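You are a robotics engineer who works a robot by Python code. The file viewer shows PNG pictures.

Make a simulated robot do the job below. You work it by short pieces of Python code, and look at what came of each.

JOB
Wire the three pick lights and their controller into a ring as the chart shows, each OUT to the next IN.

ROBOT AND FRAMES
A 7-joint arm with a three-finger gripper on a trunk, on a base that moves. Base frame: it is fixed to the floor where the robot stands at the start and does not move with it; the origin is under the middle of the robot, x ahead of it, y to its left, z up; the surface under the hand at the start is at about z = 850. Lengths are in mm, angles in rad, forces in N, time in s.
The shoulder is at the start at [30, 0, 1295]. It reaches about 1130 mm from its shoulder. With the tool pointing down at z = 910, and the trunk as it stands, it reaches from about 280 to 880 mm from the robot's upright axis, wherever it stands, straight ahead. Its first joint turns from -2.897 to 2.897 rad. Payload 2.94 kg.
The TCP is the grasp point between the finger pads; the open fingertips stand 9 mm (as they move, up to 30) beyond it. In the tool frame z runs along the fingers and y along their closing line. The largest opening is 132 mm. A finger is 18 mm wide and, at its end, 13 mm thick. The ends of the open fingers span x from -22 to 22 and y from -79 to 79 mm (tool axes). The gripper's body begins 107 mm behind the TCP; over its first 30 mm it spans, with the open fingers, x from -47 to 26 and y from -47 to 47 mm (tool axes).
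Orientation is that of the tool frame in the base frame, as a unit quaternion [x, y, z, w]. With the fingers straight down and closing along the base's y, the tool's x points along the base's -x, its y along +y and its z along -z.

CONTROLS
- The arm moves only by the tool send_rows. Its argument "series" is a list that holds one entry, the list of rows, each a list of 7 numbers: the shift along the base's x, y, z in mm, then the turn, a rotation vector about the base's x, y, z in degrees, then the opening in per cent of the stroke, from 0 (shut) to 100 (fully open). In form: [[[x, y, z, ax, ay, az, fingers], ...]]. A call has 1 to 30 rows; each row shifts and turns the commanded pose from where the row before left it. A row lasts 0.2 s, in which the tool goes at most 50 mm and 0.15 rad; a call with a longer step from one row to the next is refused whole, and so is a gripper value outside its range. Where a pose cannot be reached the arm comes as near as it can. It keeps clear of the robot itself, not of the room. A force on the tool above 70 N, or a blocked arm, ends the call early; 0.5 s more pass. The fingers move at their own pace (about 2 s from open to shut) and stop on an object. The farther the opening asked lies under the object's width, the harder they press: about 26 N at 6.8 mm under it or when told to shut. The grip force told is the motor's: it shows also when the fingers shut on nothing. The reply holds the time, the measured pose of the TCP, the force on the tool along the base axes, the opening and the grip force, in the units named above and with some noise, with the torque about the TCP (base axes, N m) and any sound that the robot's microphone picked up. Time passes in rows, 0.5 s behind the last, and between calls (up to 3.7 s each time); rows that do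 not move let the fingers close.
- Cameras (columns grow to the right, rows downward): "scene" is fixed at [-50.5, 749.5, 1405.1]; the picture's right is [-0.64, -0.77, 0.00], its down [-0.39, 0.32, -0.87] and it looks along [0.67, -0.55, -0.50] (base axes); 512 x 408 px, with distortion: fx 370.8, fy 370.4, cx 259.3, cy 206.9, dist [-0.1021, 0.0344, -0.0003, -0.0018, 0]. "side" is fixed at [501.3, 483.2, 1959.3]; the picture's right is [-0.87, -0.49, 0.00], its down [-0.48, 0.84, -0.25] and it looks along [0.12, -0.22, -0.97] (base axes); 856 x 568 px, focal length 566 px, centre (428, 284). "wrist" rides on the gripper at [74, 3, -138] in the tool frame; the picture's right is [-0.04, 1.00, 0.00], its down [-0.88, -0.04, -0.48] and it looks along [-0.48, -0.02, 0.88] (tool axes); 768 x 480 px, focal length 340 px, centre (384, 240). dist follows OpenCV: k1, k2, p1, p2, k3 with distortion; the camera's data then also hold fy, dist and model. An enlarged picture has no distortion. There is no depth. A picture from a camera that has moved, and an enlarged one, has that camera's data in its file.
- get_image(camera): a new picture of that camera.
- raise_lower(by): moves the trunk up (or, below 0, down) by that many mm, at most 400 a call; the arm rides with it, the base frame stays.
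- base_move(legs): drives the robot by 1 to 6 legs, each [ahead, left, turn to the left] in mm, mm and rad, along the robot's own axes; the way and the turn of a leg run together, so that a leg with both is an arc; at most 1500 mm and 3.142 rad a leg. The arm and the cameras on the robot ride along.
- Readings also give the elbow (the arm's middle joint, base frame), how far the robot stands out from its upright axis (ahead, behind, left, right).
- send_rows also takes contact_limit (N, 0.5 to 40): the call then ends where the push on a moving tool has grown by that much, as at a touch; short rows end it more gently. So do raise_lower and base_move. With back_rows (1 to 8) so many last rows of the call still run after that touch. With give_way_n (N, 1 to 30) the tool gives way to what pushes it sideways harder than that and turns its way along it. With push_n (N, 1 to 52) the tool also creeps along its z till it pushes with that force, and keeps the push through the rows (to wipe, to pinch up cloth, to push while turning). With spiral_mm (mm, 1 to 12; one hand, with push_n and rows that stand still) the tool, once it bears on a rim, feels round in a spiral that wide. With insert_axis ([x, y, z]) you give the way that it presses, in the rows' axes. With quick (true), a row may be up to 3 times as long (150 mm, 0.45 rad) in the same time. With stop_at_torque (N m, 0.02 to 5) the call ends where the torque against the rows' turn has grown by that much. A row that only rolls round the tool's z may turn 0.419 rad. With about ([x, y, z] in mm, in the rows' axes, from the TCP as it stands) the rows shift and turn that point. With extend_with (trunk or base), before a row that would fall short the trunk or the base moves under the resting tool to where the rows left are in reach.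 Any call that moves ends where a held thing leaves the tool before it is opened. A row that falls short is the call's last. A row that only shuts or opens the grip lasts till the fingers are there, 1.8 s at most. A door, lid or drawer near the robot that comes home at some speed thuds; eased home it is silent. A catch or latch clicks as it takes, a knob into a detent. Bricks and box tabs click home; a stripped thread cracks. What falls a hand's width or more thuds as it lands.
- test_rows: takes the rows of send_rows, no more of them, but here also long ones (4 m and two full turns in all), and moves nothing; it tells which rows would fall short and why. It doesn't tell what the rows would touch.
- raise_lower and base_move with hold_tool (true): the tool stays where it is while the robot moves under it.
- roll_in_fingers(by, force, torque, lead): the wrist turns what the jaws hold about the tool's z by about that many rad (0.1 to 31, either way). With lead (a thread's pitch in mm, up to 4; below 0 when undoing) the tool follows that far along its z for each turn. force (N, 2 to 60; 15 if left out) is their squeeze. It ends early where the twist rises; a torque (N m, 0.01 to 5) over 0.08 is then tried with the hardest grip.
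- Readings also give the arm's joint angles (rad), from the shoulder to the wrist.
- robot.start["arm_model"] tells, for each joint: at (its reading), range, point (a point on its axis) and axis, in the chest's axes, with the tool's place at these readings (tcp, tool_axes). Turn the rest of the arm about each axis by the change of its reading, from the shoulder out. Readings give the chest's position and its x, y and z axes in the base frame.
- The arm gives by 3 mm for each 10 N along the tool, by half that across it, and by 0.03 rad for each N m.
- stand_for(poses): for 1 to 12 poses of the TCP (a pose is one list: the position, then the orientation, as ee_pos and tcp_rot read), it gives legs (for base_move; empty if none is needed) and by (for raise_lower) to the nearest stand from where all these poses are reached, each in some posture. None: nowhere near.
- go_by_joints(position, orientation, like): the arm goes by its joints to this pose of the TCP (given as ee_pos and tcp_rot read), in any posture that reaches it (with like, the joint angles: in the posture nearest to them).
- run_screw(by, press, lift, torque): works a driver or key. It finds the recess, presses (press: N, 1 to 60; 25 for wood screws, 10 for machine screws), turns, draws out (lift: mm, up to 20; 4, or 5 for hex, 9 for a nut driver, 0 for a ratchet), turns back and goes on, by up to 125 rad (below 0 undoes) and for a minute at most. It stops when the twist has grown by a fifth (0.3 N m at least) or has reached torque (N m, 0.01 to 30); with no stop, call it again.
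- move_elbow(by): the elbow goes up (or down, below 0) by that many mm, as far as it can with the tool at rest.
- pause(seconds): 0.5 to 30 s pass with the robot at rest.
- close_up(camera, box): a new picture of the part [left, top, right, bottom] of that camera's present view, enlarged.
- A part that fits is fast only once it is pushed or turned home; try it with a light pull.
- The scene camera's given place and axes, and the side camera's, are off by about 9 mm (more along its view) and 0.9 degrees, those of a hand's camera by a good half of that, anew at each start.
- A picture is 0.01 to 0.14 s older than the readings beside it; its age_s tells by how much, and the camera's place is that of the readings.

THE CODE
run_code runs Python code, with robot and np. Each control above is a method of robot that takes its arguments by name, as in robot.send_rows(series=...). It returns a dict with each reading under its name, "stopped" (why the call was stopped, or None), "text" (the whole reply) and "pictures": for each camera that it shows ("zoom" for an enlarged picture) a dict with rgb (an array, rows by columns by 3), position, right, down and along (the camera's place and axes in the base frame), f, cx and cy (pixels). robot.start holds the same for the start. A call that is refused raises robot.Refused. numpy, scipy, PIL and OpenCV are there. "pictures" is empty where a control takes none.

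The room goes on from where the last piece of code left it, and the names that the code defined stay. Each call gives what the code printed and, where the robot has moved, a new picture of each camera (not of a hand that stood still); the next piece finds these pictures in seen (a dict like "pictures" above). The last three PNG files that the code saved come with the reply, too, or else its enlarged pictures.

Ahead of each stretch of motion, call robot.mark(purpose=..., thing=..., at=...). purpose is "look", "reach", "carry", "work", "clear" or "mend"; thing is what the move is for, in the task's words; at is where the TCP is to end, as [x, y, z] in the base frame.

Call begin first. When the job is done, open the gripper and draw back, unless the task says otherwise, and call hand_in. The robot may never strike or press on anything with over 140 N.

Request:
begin()

```text
The code runs in /workdir/runs/start0.
time: 0.0
ee_pos: [484.4, 122.4, 1236.0]
tcp_rot: [0.0, 1.0, -0.002, -0.001]
wrist_force: [-0.1, -0.6, 0.6]
moment: [0.0, -0.01, 0.03]
gripper_width: 131.6
finger_force: 0.1
joint angles: [-0.264, -0.087, 0.469, 1.798, 0.0, 0.958, 0.262]
elbow: [128.7, 29.7, 1708.3]
trunk travel left (down, up): [-358.0, 182.0]
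robot x, y, heading: [0.7, 1.7, -0.001]
stands out: [542.0, 270.0, 275.0, 270.0]
chest position: [4.3, 3.1, 1293.5]
chest axes: [[1.0, 0.0, -0.0033], [0.0, 1.0, -0.0017], [0.0033, 0.0017, 1.0]]
at 0 s; pictures: scene, wrist, side
```

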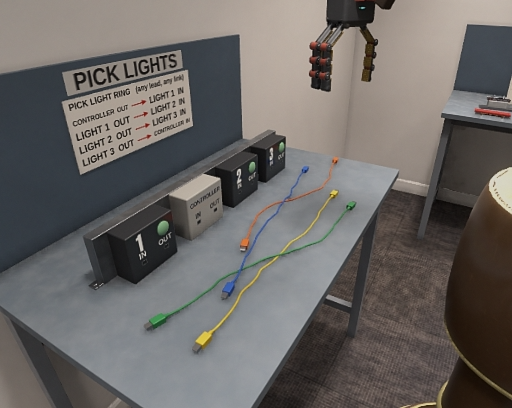

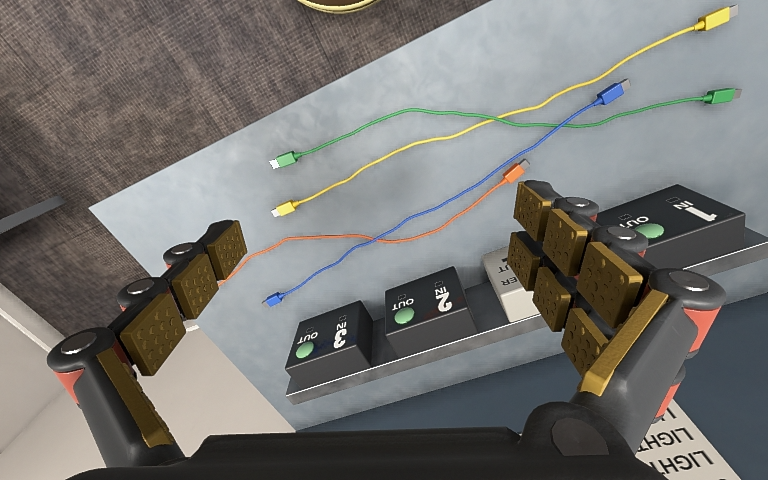

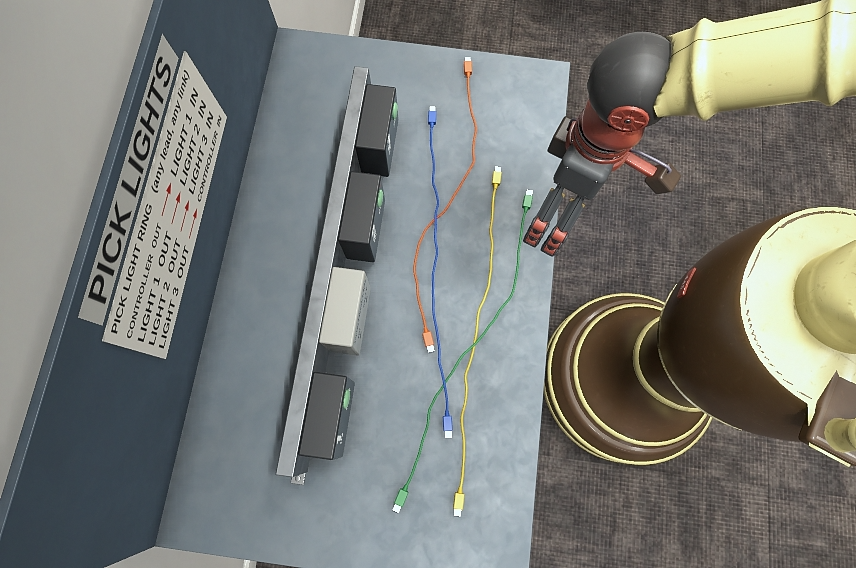

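```python
import json
s=robot.start
print(s.keys())
print(s['arm_model'])
for k,p in s['pictures'].items():
    print(k,{a:(b if a!='rgb' else b.shape) for a,b in p.items()})
r1=robot.close_up(camera='scene',box=[50,40,210,180])
r2=robot.close_up(camera='scene',box=[80,170,230,300])
r3=robot.close_up(camera='scene',box=[170,120,310,240])
print({a:(b if a!='rgb' else b.shape) for a,b in r1['pictures']['zoom'].items()})
```

```text
dict_keys(['stopped', 'text', 'time', 'ee_pos', 'tcp_rot', 'wrist_force', 'moment', 'gripper_width', 'finger_force', 'joint angles', 'elbow', 'trunk travel left (down, up)', 'robot x, y, heading', 'stands out', 'chest position', 'chest axes', 'pictures', 'arm_model'])
{'at': [-0.26267, -0.08779, 0.46984, 1.79821, 0.0, 0.95888, 0.26267], 'range': [[-2.86234, 2.86234], [-1.46608, 2.05949], [-0.45379, 1.65806], [0.03491, 2.56563], [-2.86234, 2.86234], [-2.00713, 2.00713], [-3.00197, 3.00197]], 'point': [[26.3, -1.9, -176.8], [25.7, -2.2, 1.2], [6.0, -7.7, 223.8], [123.1, 23.7, 416.2], [250.9, 58.0, 375.2], [473.6, 118.1, 215.4], [474.0, 118.2, 145.4]], 'axis': [[0.0033, 0.0017, -1.0], [-0.2597, 0.9657, 0.0008], [-0.2597, 0.9657, 0.0008], [-0.2597, 0.9657, 0.0008], [0.7937, 0.2139, -0.5695], [-0.2597, 0.9657, 0.0008], [0.0056, 0.0024, -1.0]], 'slides': [False, False, False, False, False, False, False], 'tcp': [475.1, 118.7, -52.6], 'tool_axes': [[-1.0, 0.0, -0.0056], [0.0, 1.0, 0.0024], [0.0056, 0.0024, -1.0]]}
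scene {'position': array([ -50.5,  749.5, 1405.1]), 'right': array([-0.6355, -0.7721,  0.    ]), 'down': array([-0.385 ,  0.3169, -0.8668]), 'along': array([ 0.6693, -0.5508, -0.4986]), 'f': 370.8, 'cx': 259.3, 'cy': 206.9, 'fy': 370.4, 'dist': array([-0.1021,  0.0344, -0.0003, -0.0018,  0.    ]), 'model': 'radial', 'age_s': 0.124, 'rgb': (408, 512, 3)}
wrist {'position': array([ 409.7,  124.9, 1373.5]), 'right': array([ 4.240e-02,  9.991e-01, -1.000e-04]), 'down': array([ 0.88  , -0.0373,  0.4735]), 'along': array([ 0.4732, -0.0202, -0.8808]), 'f': 340.5, 'cx': 384.0, 'cy': 240.0, 'age_s': 0.015, 'rgb': (480, 768, 3)}
side {'position': array([ 501.3,  483.2, 1959.3]), 'right': array([-0.8698, -0.4934,  0.    ]), 'down': array([-0.4777,  0.842 , -0.2506]), 'along': array([ 0.1237, -0.218 , -0.9681]), 'f': 566.5, 'cx': 428.0, 'cy': 284.0, 'age_s': 0.066, 'rgb': (568, 856, 3)}
{'position': array([ -50.5,  749.5, 1405.1]), 'right': array([-0.6355, -0.7721,  0.    ]), 'down': array([-0.385 ,  0.3169, -0.8668]), 'along': array([ 0.6693, -0.5508, -0.4986]), 'f': 1027.3, 'cx': 627.3, 'cy': 484.2, 'age_s': 0.124, 'rgb': (410, 512, 3)}
at 0 s; pictures: 002_zoom.png, 003_zoom.png, 004_zoom.png
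```

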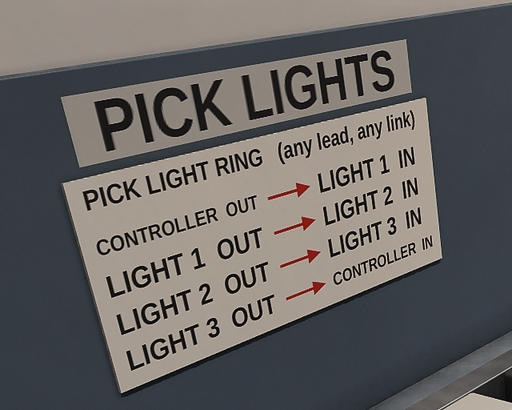

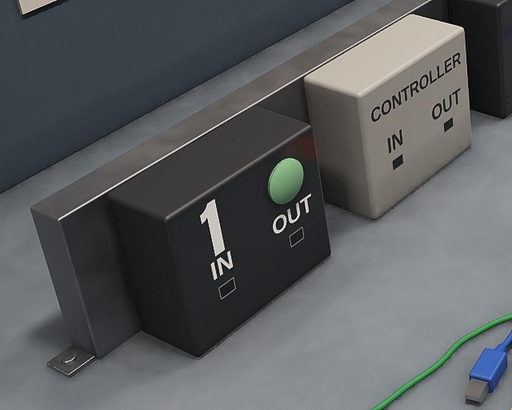

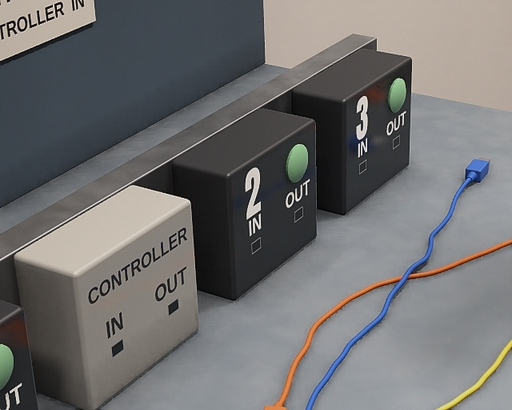

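```python
from PIL import Image
def zoom(cam,box):
    return robot.close_up(camera=cam,box=[int(b) for b in box])['pictures']['zoom']
def tile(ims,name,cols=2):
    h=max(i.shape[0] for i in ims); w=max(i.shape[1] for i in ims)
    rows=(len(ims)+cols-1)//cols
    T=np.zeros((rows*h,cols*w,3),np.uint8)
    for k,i in enumerate(ims):
        T[(k//cols)*h:(k//cols)*h+i.shape[0],(k%cols)*w:(k%cols)*w+i.shape[1]]=i
    Image.fromarray(T).save(name)
def zc(cam,u,v,w):
    asp={'scene':408/512,'side':568/856,'wrist':480/768}[cam]
    return zoom(cam,[u-w/2,v-w*asp/2,u+w/2,v+w*asp/2])
Z=[zc('scene',180,330,86),zc('scene',236,268,86),zc('scene',330,182,86),zc('scene',155,255,86)]
tile([z['rgb'] for z in Z],'a.png')
Z2=[zc('wrist',704,55,128),zc('wrist',610,95,128),zc('wrist',282,185,128),zc('wrist',515,172,128)]
tile([z['rgb'] for z in Z2],'b.png')
Z3=[zc('side',430,490,142),zc('side',440,385,160),zc('side',510,190,142),zc('side',450,90,142)]
tile([z['rgb'] for z in Z3],'c.png')
```

```text
at 0 s; pictures: a.png, b.png, c.png
```

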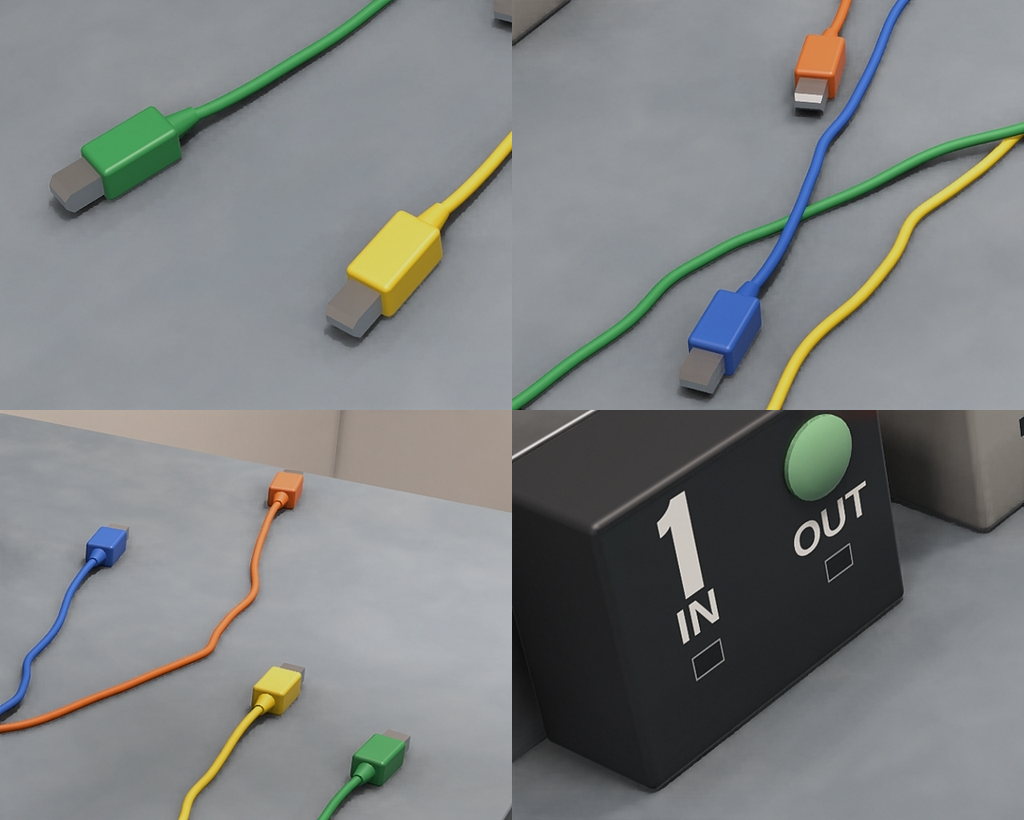

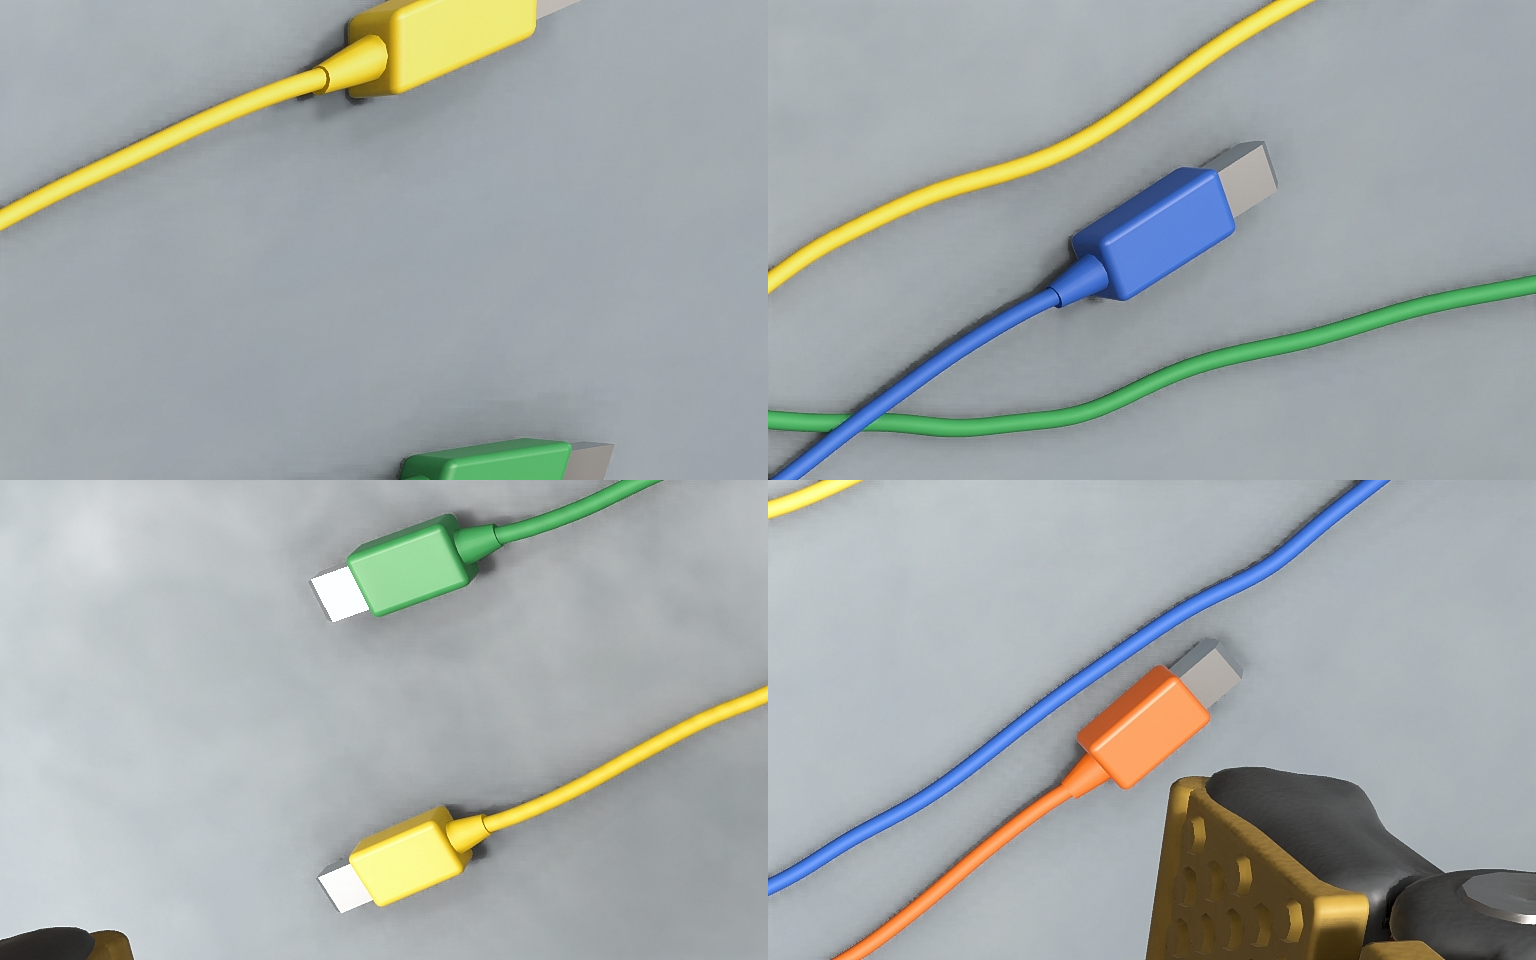

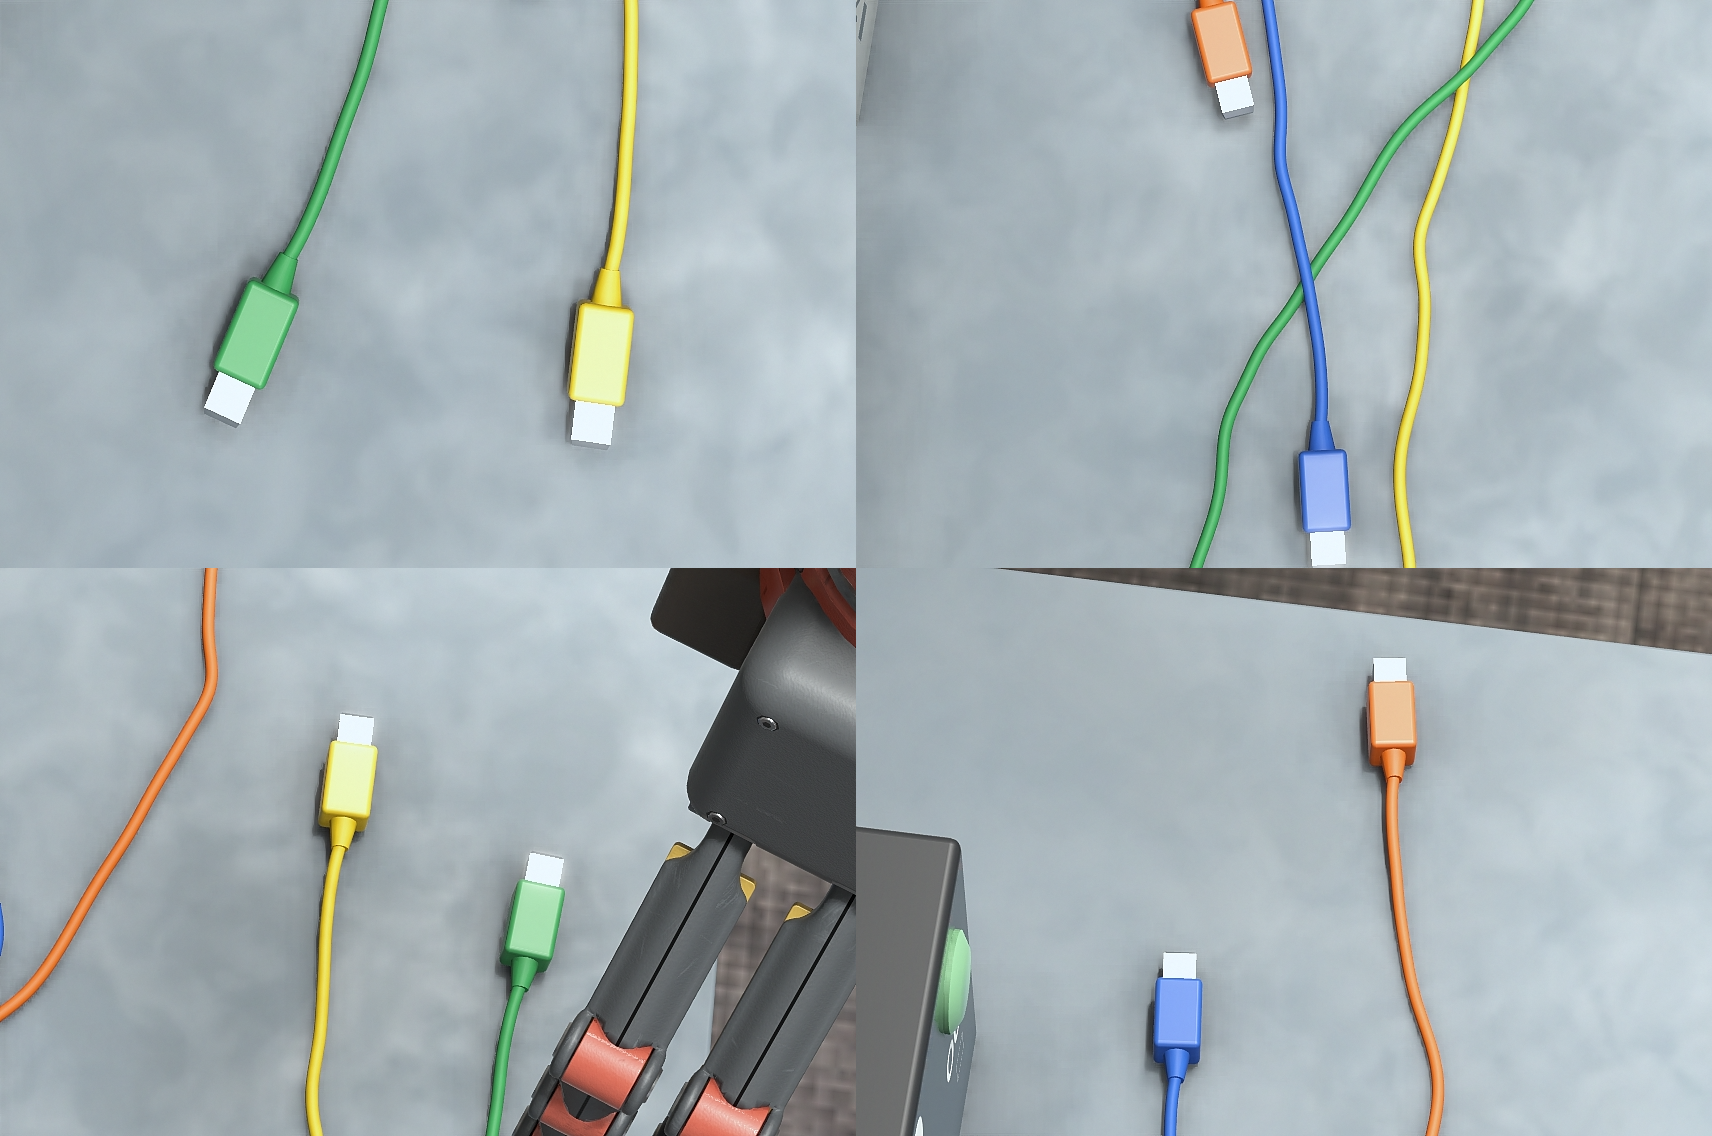

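```python
import cv2
from scipy.spatial.transform import Rotation as Rot
def ray(p,u,v):
    if 'dist' in p:
        K=np.array([[p['f'],0,p['cx']],[0,p['fy'],p['cy']],[0,0,1]])
        x,y=cv2.undistortPoints(np.array([[[u,v]]],float),K,p['dist'])[0,0]
    else:
        x,y=(u-p['cx'])/p['f'],(v-p['cy'])/p['f']
    d=p['along']+x*p['right']+y*p['down']
    return np.array(p['position'],float),d/np.linalg.norm(d)
def onz(p,u,v,z):
    o,d=ray(p,u,v); return o+d*(z-o[2])/d[2]
def tri(obs):
    A=np.zeros((3,3));b=np.zeros(3)
    R=[ray(*o) for o in obs]
    for o,d in R:
        M=np.eye(3)-np.outer(d,d);A+=M;b+=M@o
    X=np.linalg.solve(A,b)
    return X,[round(float(np.linalg.norm(np.cross(X-o,d))),1) for o,d in R]
np.set_printoptions(precision=2,suppress=True,linewidth=160)
P0=s['pictures'];sc,wr,sd=P0['scene'],P0['wrist'],P0['side']
pl={'gL':[(157,320),(720,96),(401,497)],'yL':[(205,339),(716,18),(459,500)],'bL':[(229,288),(611,93),(448,423)],'oL':[(245,243),(514,173),(428,338)],
'gR':[(350,205),(286,159),(528,202)],'yR':[(333,194),(286,208),(497,178)],'bR':[(305,169),(275,299),(432,117)]}
for k,v in pl.items():
    print(k,tri([(sc,*v[0]),(wr,*v[1]),(sd,*v[2])]),onz(sc,*v[0],860),onz(wr,*v[1],860),onz(sd,*v[2],860))
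print('oR',onz(sd,467,68,860),onz(sc,335,160,860))
Z4=[zc('wrist',330,335,128),zc('wrist',425,305,128),zc('wrist',660,215,128),zc('wrist',270,290,128)]
tile([z['rgb'] for z in Z4],'a.png')
Z5=[zc('side',380,130,170),zc('side',362,218,170),zc('side',345,312,170),zc('side',328,418,170)]
tile([z['rgb'] for z in Z5],'b.png')
Z6=[zc('scene',145,245,100),zc('scene',198,207,86),zc('scene',238,180,86),zc('scene',270,157,86)]
tile([z['rgb'] for z in Z6],'c.png')
```

```text
gL (array([478.89, 594.95, 855.46]), [16.6, 0.8, 16.8]) [466.32 581.75 860.  ] [477.56 591.06 860.  ] [486.34 609.55 860.  ]
yL (array([382.6 , 547.65, 856.13]), [19.0, 2.5, 16.8]) [368.37 533.7  860.  ] [384.14 547.18 860.  ] [391.71 561.79 860.  ]
bL (array([465.36, 436.31, 859.67]), [21.1, 2.5, 19.0]) [452.9  419.26 860.  ] [467.21 438.11 860.  ] [475.44 452.43 860.  ]
oL (array([573.73, 314.2 , 863.88]), [24.7, 3.5, 21.8]) [562.92 291.41 860.  ] [576.42 319.22 860.  ] [587.92 330.56 860.  ]
gR (array([531.31, -35.11, 863.8 ]), [32.0, 10.0, 22.2]) [517.25 -69.8  860.  ] [539.78 -29.59 860.  ] [547.67 -20.51 860.  ]
yR (array([611.66, -50.83, 863.3 ]), [32.8, 10.4, 22.7]) [596.48 -84.14 860.  ] [619.64 -43.95 860.  ] [629.16 -36.67 860.  ]
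bR (array([ 794.09, -105.63,  869.4 ]), [37.3, 11.7, 27.4]) [ 788.11 -153.75  860.  ] [803.23 -97.86 860.  ] [818.94 -94.22 860.  ]
oR [ 811.18 -238.72  860.  ] [ 774.86 -303.69  860.  ]
at 0 s; pictures: a.png, b.png, c.png
```

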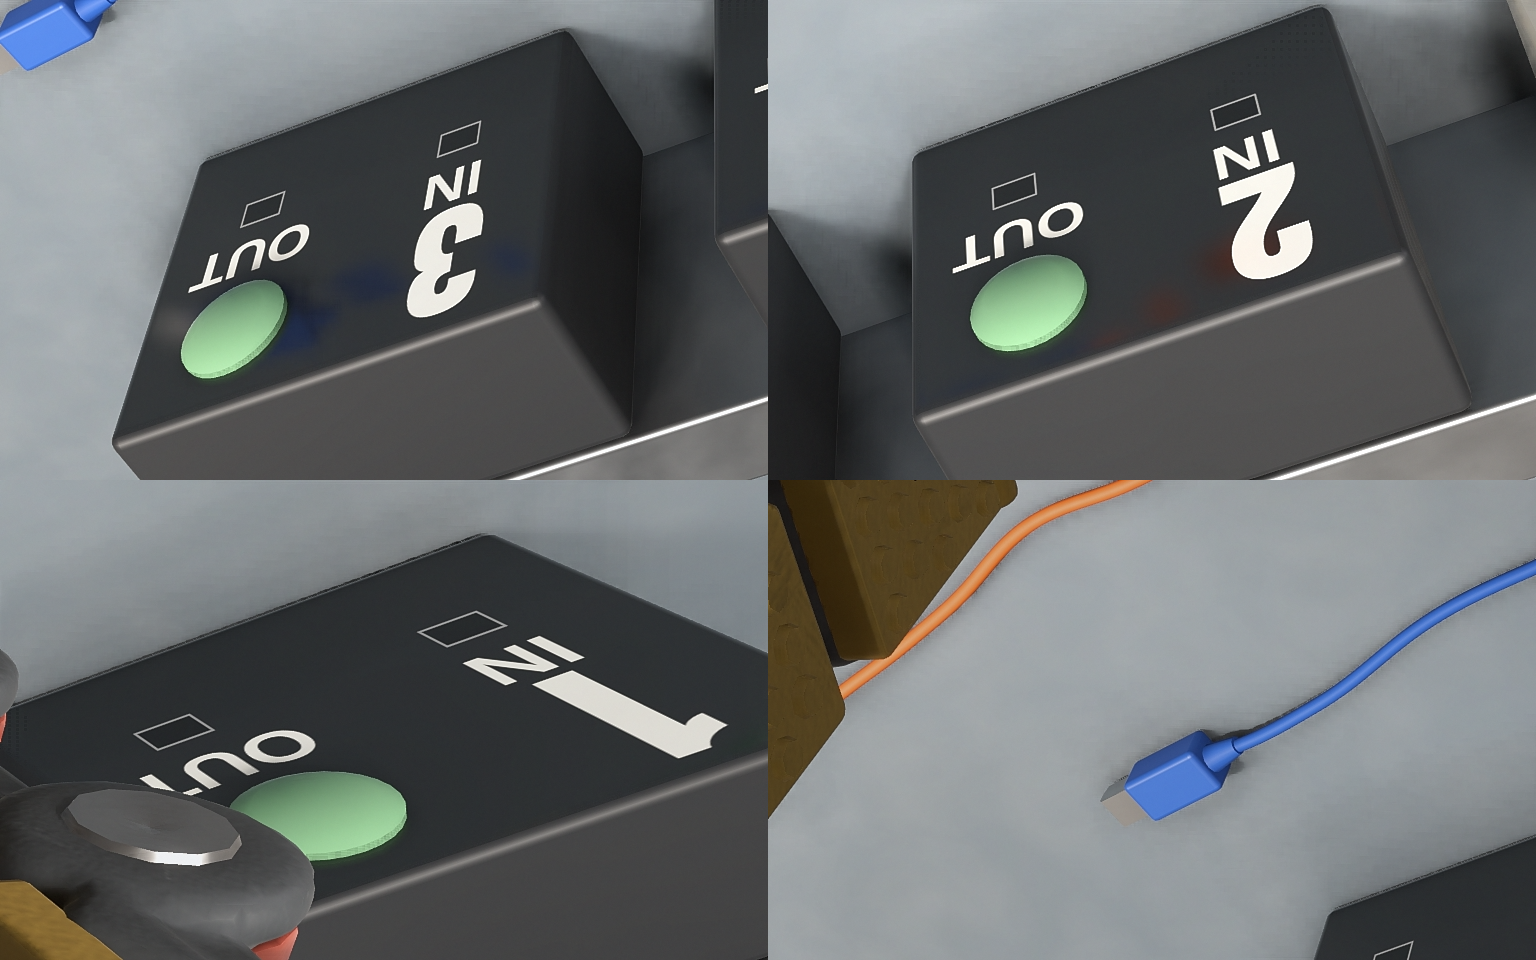

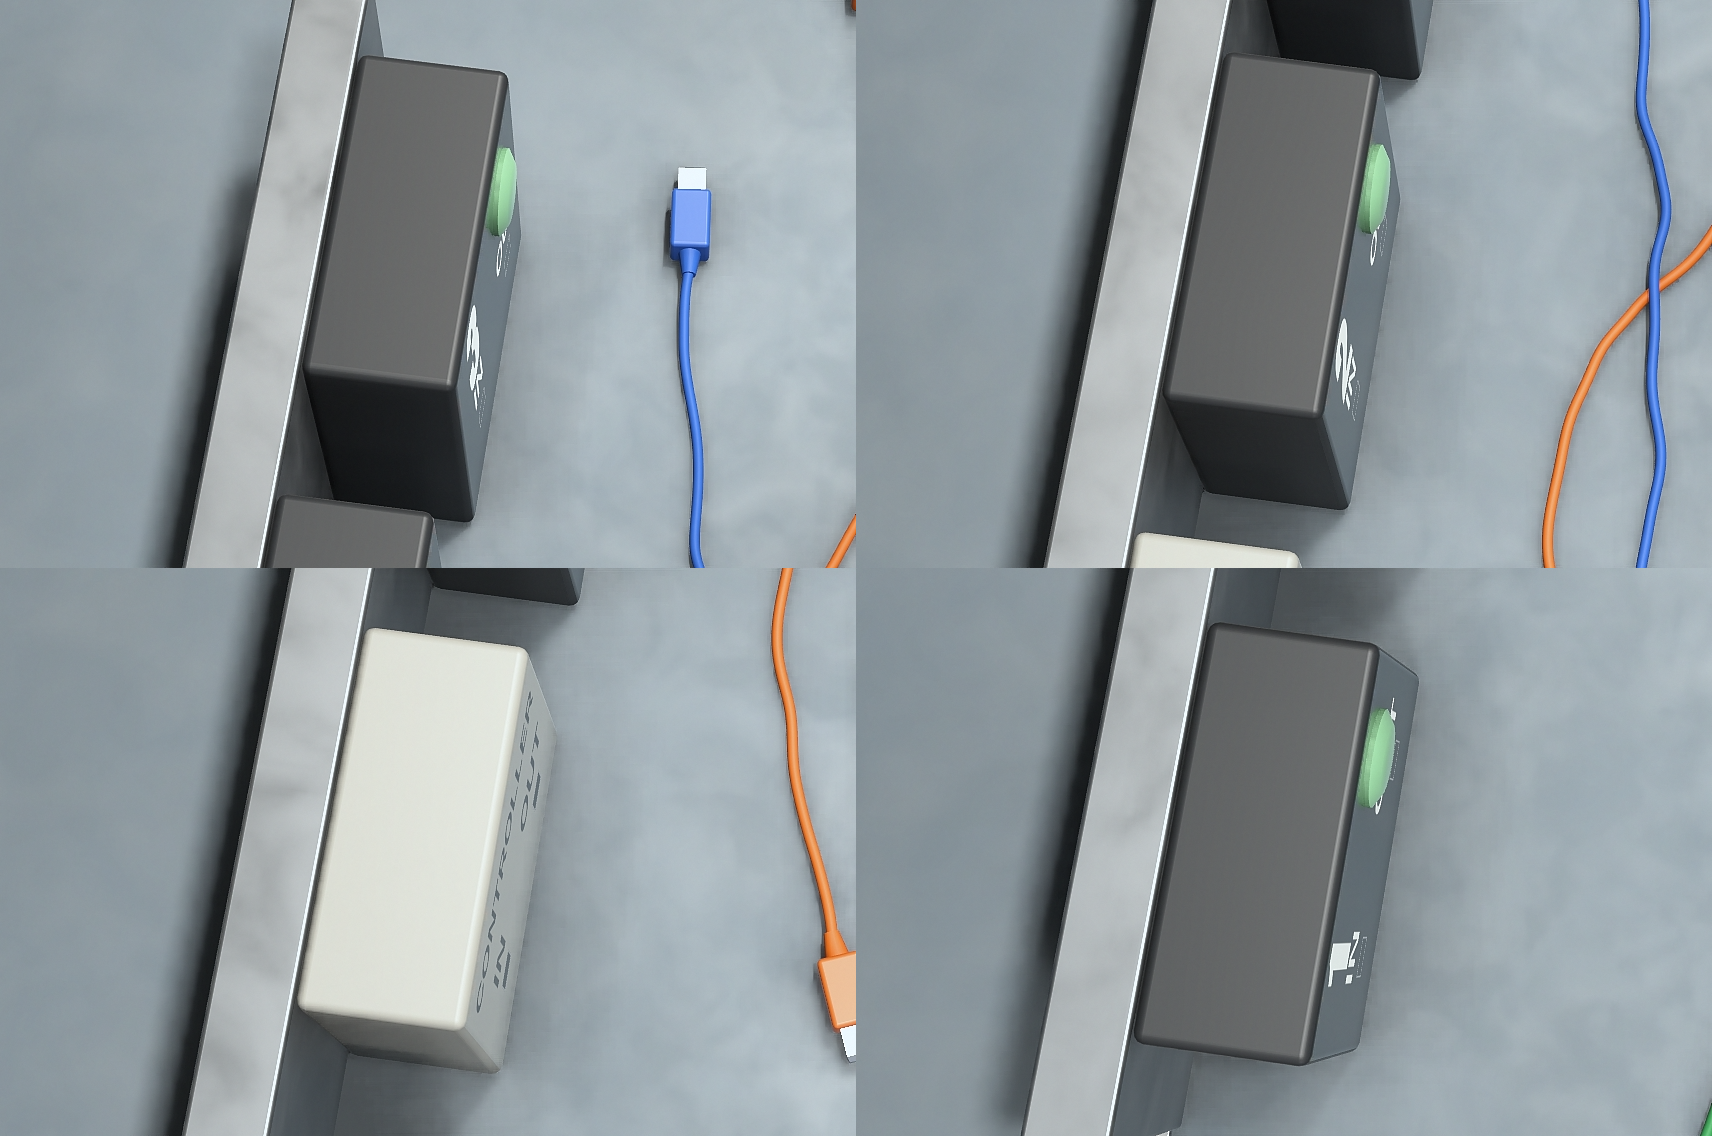

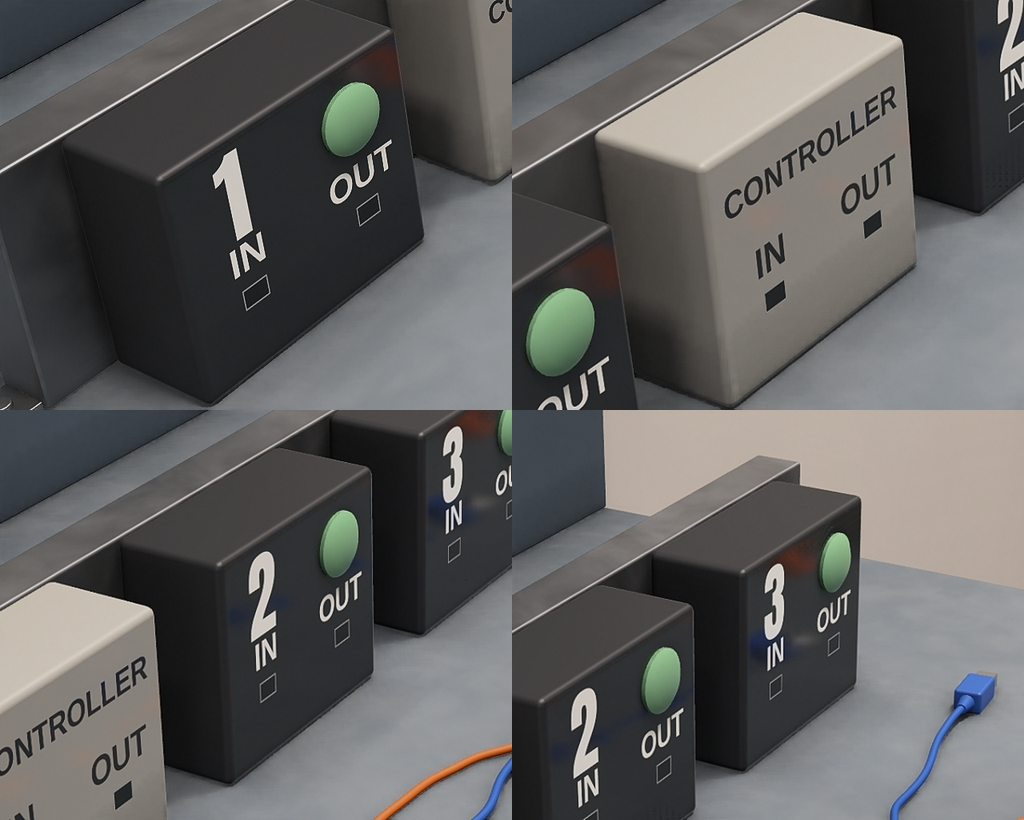

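```python
from scipy.optimize import least_squares
def camR(p):
    M=np.stack([p['right'],p['down'],p['along']],1); U,_,Vt=np.linalg.svd(M); return U@Vt
CAL={'scene':np.zeros(6),'side':np.zeros(6),'wrist':np.zeros(6)}
def campose(cam,p,cal=None):
    c=(cal or CAL)[cam]; R=camR(p)
    return np.array(p['position'])+R@c[:3], R@Rot.from_rotvec(c[3:]).as_matrix()
def proj(cam,p,X,cal=None):
    o,R=campose(cam,p,cal); Y=(np.atleast_2d(X)-o)@R
    x=Y[:,0]/Y[:,2];y=Y[:,1]/Y[:,2]
    if 'dist' in p:
        k1,k2,p1,p2,k3=p['dist'];r2=x*x+y*y;f=1+k1*r2+k2*r2*r2
        x,y=x*f+2*p1*x*y+p2*(r2+2*x*x),y*f+p1*(r2+2*y*y)+2*p2*x*y
    return np.stack([p['f']*x+p['cx'],p.get('fy',p['f'])*y+p['cy']],1)
def corr(cam,p):
    o,R=campose(cam,p);q=dict(p);q.update(position=o,right=R[:,0],down=R[:,1],along=R[:,2]);return q
SN=['1I','1O','CI','CO','2I','2O','3I','3O']
SO=[] # cam,pic,socket,4 corners TL TR BR BL
def so(cam,p,n,c,off=(0,0)): SO.append((cam,p,n,np.array(c,float)-off))
so('scene',Z6[0],'1I',[(243,290),(267,274),(270,293),(246,310)])
so('scene',Z6[0],'1O',[(357,208),(377,193),(380,211),(360,226)])
so('scene',Z6[1],'CI',[(765,293),(784,280),(786,298),(767,312)],(512,0))
so('scene',Z6[1],'CO',[(864,221),(880,210),(881,227),(865,238)],(512,0))
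so('scene',Z6[2],'2I',[(259,683),(275,673),(276,692),(261,703)],(0,410))
so('scene',Z6[2],'2O',[(335,629),(349,619),(349,637),(335,647)],(0,410))
so('scene',Z6[3],'3I',[(769,682),(781,674),(781,691),(770,699)],(512,410))
so('scene',Z6[3],'3O',[(828,640),(839,632),(839,648),(828,656)],(512,410))
so('wrist',Z4[0],'3I',[(477,143),(437,157),(441,135),(480,121)])
so('wrist',Z4[0],'3O',[(279,213),(241,226),(247,205),(285,192)])
so('wrist',Z4[1],'2I',[(1260,115),(1215,130),(1211,110),(1255,95)],(768,0))
so('wrist',Z4[1],'2O',[(1036,194),(993,209),(992,188),(1035,174)],(768,0))
so('wrist',Z4[2],'1I',[(507,626),(448,646),(418,632),(476,612)],(0,480))
so('wrist',Z4[2],'1O',[(213,730),(159,750),(135,734),(189,715)],(0,480))
PO=[]
def po(cam,p,n,c,off=(0,0)): PO.append((cam,p,n,np.array(c,float)-off))
po('side',Z3[0],'gL',[(240,423),(204,407)]);po('side',Z3[0],'yL',[(611,444),(571,439)])
po('side',Z3[1],'oL',[(1253,106),(1223,113)],(856,0));po('side',Z3[1],'bL',[(1346,563),(1312,564)],(856,0))
po('side',Z3[2],'yR',[(340,714),(374,716)],(0,568));po('side',Z3[2],'gR',[(530,853),(564,856)],(0,568))
po('side',Z3[3],'bR',[(1164,953),(1196,953)],(856,568));po('side',Z3[3],'oR',[(1373,658),(1406,658)],(856,568))
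po('wrist',Z2[1],'bL',[(1262,142),(1275,190)],(768,0));po('wrist',Z2[2],'gR',[(333,621),(312,579)],(0,480));po('wrist',Z2[2],'yR',[(342,912),(320,877)],(0,480))
po('wrist',Z2[3],'oL',[(1213,647),(1240,680)],(768,480));po('wrist',Z4[3],'bR',[(1124,824),(1101,801)],(768,480))
po('scene',Z[0],'gL',[(70,198),(51,177)]);po('scene',Z[0],'yL',[(350,323),(327,307)])
po('scene',Z[1],'bL',[(712,379),(681,372)],(512,0));po('scene',Z[1],'oL',[(822,96),(796,94)],(512,0))
PN=['gL','yL','bL','oL','gR','yR','bR','oR']
def unpack(x):
    cal={'scene':x[0:6],'side':x[6:12],'wrist':x[12:18]}
    O=x[18:21];th=x[21];a=np.r_[0,x[22:29]];w,h,wc,hc=x[29:33];zt,pw=x[33:35];pp=x[35:].reshape(-1,3)
    return cal,O,th,a,w,h,wc,hc,zt,pw,pp
def sockc(O,th,a,w,h):
    A=np.array([np.sin(th),-np.cos(th),0]);c=O+A*a;U=np.array([0,0,1.])
    return np.array([c-A*w/2+U*h/2,c+A*w/2+U*h/2,c+A*w/2-U*h/2,c-A*w/2-U*h/2])
def res(x,v=False):
    cal,O,th,a,w,h,wc,hc,zt,pw,pp=unpack(x);r=[]
    for cam,p,n,c in SO:
        X=sockc(O,th,a[SN.index(n)],*((wc,hc) if n[0]=='C' else (w,h)));e=proj(cam,p,X,cal)-c;r+=list(e.ravel())
        if v:print(cam,n,e.mean(0))
    for cam,p,n,c in PO:
        q=pp[PN.index(n)];L=np.array([-np.sin(q[2]),np.cos(q[2]),0]);C=np.array([q[0],q[1],zt])
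        e=proj(cam,p,[C+L*pw/2,C-L*pw/2],cal)-c;r+=list(e.ravel())
        if v:print(cam,n,e.ravel())
    for k,f in(('scene',1),('side',1),('wrist',.55)):
        r+=list(cal[k][:3]/(np.array([4.5,4.5,7])*f))+list(cal[k][3:]/(0.0095*f))
    r.append((zt-861)/3)
    return np.array(r)
x0=np.r_[np.zeros(18),[590,530,890],-0.38,[70,165,235,330,400,495,565],13,10,12,9,861,12,
 np.array([[478,610,1.5],[378,565,2],[455,455,2.1],[560,330,2.3],[545,-50,-1.2],[625,-65,-1.2],[812,-115,-1.1],[815,-255,-1.1]]).ravel()]
x0[21]=0.38
sol=least_squares(res,x0,x_scale='jac');res(sol.x,True)
cal,O,th,a,w,h,wc,hc,zt,pw,pp=unpack(sol.x)
print(cal,O,np.degrees(th),a,w,h,wc,hc,zt,pw);print(pp); print({k:np.degrees(v[3:]) for k,v in cal.items()})
CAL={k:v.copy() for k,v in cal.items()}
print(np.sqrt(np.diag(np.linalg.inv(sol.jac.T@sol.jac)))[:35])
for z in Z2+Z4: print(z['position'],z['along']*1000,z['f'],z['cx'],z['cy'])
```

```text
scene 1I [0.01 0.49]
scene 1O [ 0.08 -0.11]
scene CI [-0.05 -0.06]
scene CO [-0.03 -0.04]
scene 2I [ 0.26 -0.13]
scene 2O [-0.03 -0.06]
scene 3I [0.35 0.16]
scene 3O [-0.09 -0.08]
wrist 3I [0.11 0.12]
wrist 3O [0.07 0.2 ]
wrist 2I [-0.02 -0.4 ]
wrist 2O [0.01 0.03]
wrist 1I [-0.06  0.2 ]
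wrist 1O [0.08 0.08]
side gL [ 0.14 -0.21  0.7   0.09]
side yL [-2.25  1.72 -0.32 -0.65]
side oL [ 0.93 -1.29 -0.17 -1.  ]
side bL [0.98 0.45 1.82 0.15]
side yR [ 0.05 -0.46 -1.06  1.29]
side gR [ 0.14 -1.18 -0.78  1.55]
side bR [ 0.09 -0.54  0.18 -0.25]
side oR [ 0.86 -0.02 -0.86  0.02]
wrist bL [-0.22  0.84  0.01 -0.72]
wrist gR [ 0.76 -0.41 -1.2   0.2 ]
wrist yR [ 0.33 -0.15 -1.22 -0.09]
wrist oL [ 0.78  0.54 -0.38 -0.86]
wrist bR [ 0.86  0.57 -0.2  -0.86]
scene gL [-0.85 -0.85 -0.05  0.29]
scene yL [ 4.25  0.92 -1.43 -0.49]
scene bL [-1.57 -0.12 -0.8  -1.86]
scene oL [ 0.13  1.27 -1.72  0.55]
{'scene': array([-6.87,  3.59, 13.69, -0.  , -0.03, -0.01]), 'side': array([ 7.61, -3.26,  0.85, -0.  ,  0.  ,  0.  ]), 'wrist': array([ 0.96,  1.24, -8.49,  0.  , -0.  ,  0.  ])} [619.83 561.86 887.9 ] 21.787136763097948 [  0.    70.58 191.8  262.54 383.38 453.98 575.1  645.56] 13.79613542855469 10.232576465573876 12.526811637945878 9.2875339718508 858.0240283716947 11.730820675163336
[[ 473.95  627.23    1.69]
 [ 372.86  579.18    1.9 ]
 [ 452.67  465.72    2.1 ]
 [ 560.01  340.98    2.32]
 [ 546.28  -56.87   -1.24]
 [ 629.22  -71.28   -1.18]
 [ 820.49 -128.39   -1.07]
 [ 812.93 -275.38   -1.06]]
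{'scene': array([-0.19, -1.71, -0.57]), 'side': array([-0.01,  0.27,  0.11]), 'wrist': array([ 0.12, -0.17,  0.06])}
[3.1  2.58 4.43 0.   0.   0.   3.5  3.25 4.5  0.   0.   0.   2.18 2.18 2.56 0.   0.   0.   2.98 3.23 2.6  0.   0.38 1.01 1.35 1.89 2.25 2.88 3.26 0.13 0.15
 0.42 0.37 2.56 0.13]
[ 409.7  124.9 1373.5] [ 473.2  -20.2 -880.8] 2043.1 -1536.0 1350.0
[ 409.7  124.9 1373.5] [ 473.2  -20.2 -880.8] 2043.1 -972.0 1110.0
[ 409.7  124.9 1373.5] [ 473.2  -20.2 -880.8] 2043.1 996.0 570.0
[ 409.7  124.9 1373.5] [ 473.2  -20.2 -880.8] 2043.1 -402.0 648.0
[ 409.7  124.9 1373.5] [ 473.2  -20.2 -880.8] 2043.1 708.0 -330.0
[ 409.7  124.9 1373.5] [ 473.2  -20.2 -880.8] 2043.1 138.0 -150.0
[ 409.7  124.9 1373.5] [ 473.2  -20.2 -880.8] 2043.1 -1272.0 390.0
[ 409.7  124.9 1373.5] [ 473.2  -20.2 -880.8] 2043.1 1068.0 -60.0
at 0 s; pictures: none, as the robot has not moved
```

```python
BO=O.copy();TH=th;SA=a.copy()
def axes(): return np.array([np.sin(TH),-np.cos(TH),0]),np.array([np.cos(TH),np.sin(TH),0])
def B(a,n,z): A,N=axes(); return np.r_[BO[:2],0]+A*a+N*n+[0,0,z]
def toB(X): A,N=axes(); d=np.array(X)-np.r_[BO[:2],0]; return np.array([d@A,d@N,X[2]])
def topmap(name,z=850,k=1.5,save=True):
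    aa=np.arange(-250,950,1/k);nn=np.arange(100,-400,-1/k);A,N=axes()
    G=np.r_[BO[:2],z]+aa[None,:,None]*A+nn[:,None,None]*N
    out=np.zeros(G.shape,np.uint8)
    for box in ([250,0,620,245],[250,165,620,410],[250,322,620,567]):
        p=zoom('side',box);uv=proj('side',p,G.reshape(-1,3)).reshape(len(nn),len(aa),2).astype(np.float32)
        im=cv2.remap(p['rgb'],uv[...,0],uv[...,1],cv2.INTER_LINEAR);m=(uv[...,0]>1)&(uv[...,1]>1)&(uv[...,0]<p['rgb'].shape[1]-2)&(uv[...,1]<p['rgb'].shape[0]-2)
        out[m]=im[m]
    for a_ in range(-200,950,100):
        u=int((a_+250)*k);cv2.line(out,(u,out.shape[0]-12),(u,out.shape[0]),(255,255,255),1);cv2.putText(out,str(a_),(u-14,out.shape[0]-15),0,.45,(255,255,255))
        for n_ in range(-300,1,100): cv2.drawMarker(out,(u,int((100-n_)*k)),(255,255,255),0,6)
    for n_ in range(-300,1,100): cv2.putText(out,str(n_),(2,int((100-n_)*k)+4),0,.45,(255,255,255))
    for n_,a_ in zip(SN,SA): cv2.putText(out,n_,(int((a_+250)*k)-10,int(95*k)),0,.5,(255,60,60),2)
    if save: Image.fromarray(out).save(name)
    return out
M0=topmap('map.png')
for n,q in zip(PN,pp): print(n,toB([q[0],q[1],0]),np.degrees(q[2]-TH))
print('robot',toB([0,0,0]),'tcp',toB(s['ee_pos']))
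Z7=[zc('scene',342,60,100),zc('side',555,215,142),zc('wrist',215,260,160),zc('wrist',540,235,200)]
tile([z['rgb'] for z in Z7],'a.png')
```

```text
gL [-114.84 -111.2     0.  ] 75.18324340562833
yL [-107.75 -222.9     0.  ] 87.31557227474683
bL [  27.24 -190.91    0.  ] 98.77141955106717
oL [ 182.9  -137.52    0.  ] 110.86055560503333
gR [ 547.24 -297.94    0.  ] -92.9604322721047
yR [ 591.4  -226.28    0.  ] -89.38937996561057
bR [715.43 -69.86   0.  ] -82.81174922009465
oR [ 849.11 -131.44    0.  ] -82.29967905285028
robot [ 291.67 -784.09    0.  ] tcp [ 357.81 -288.86 1236.  ]
at 0 s; pictures: map.png, a.png
```

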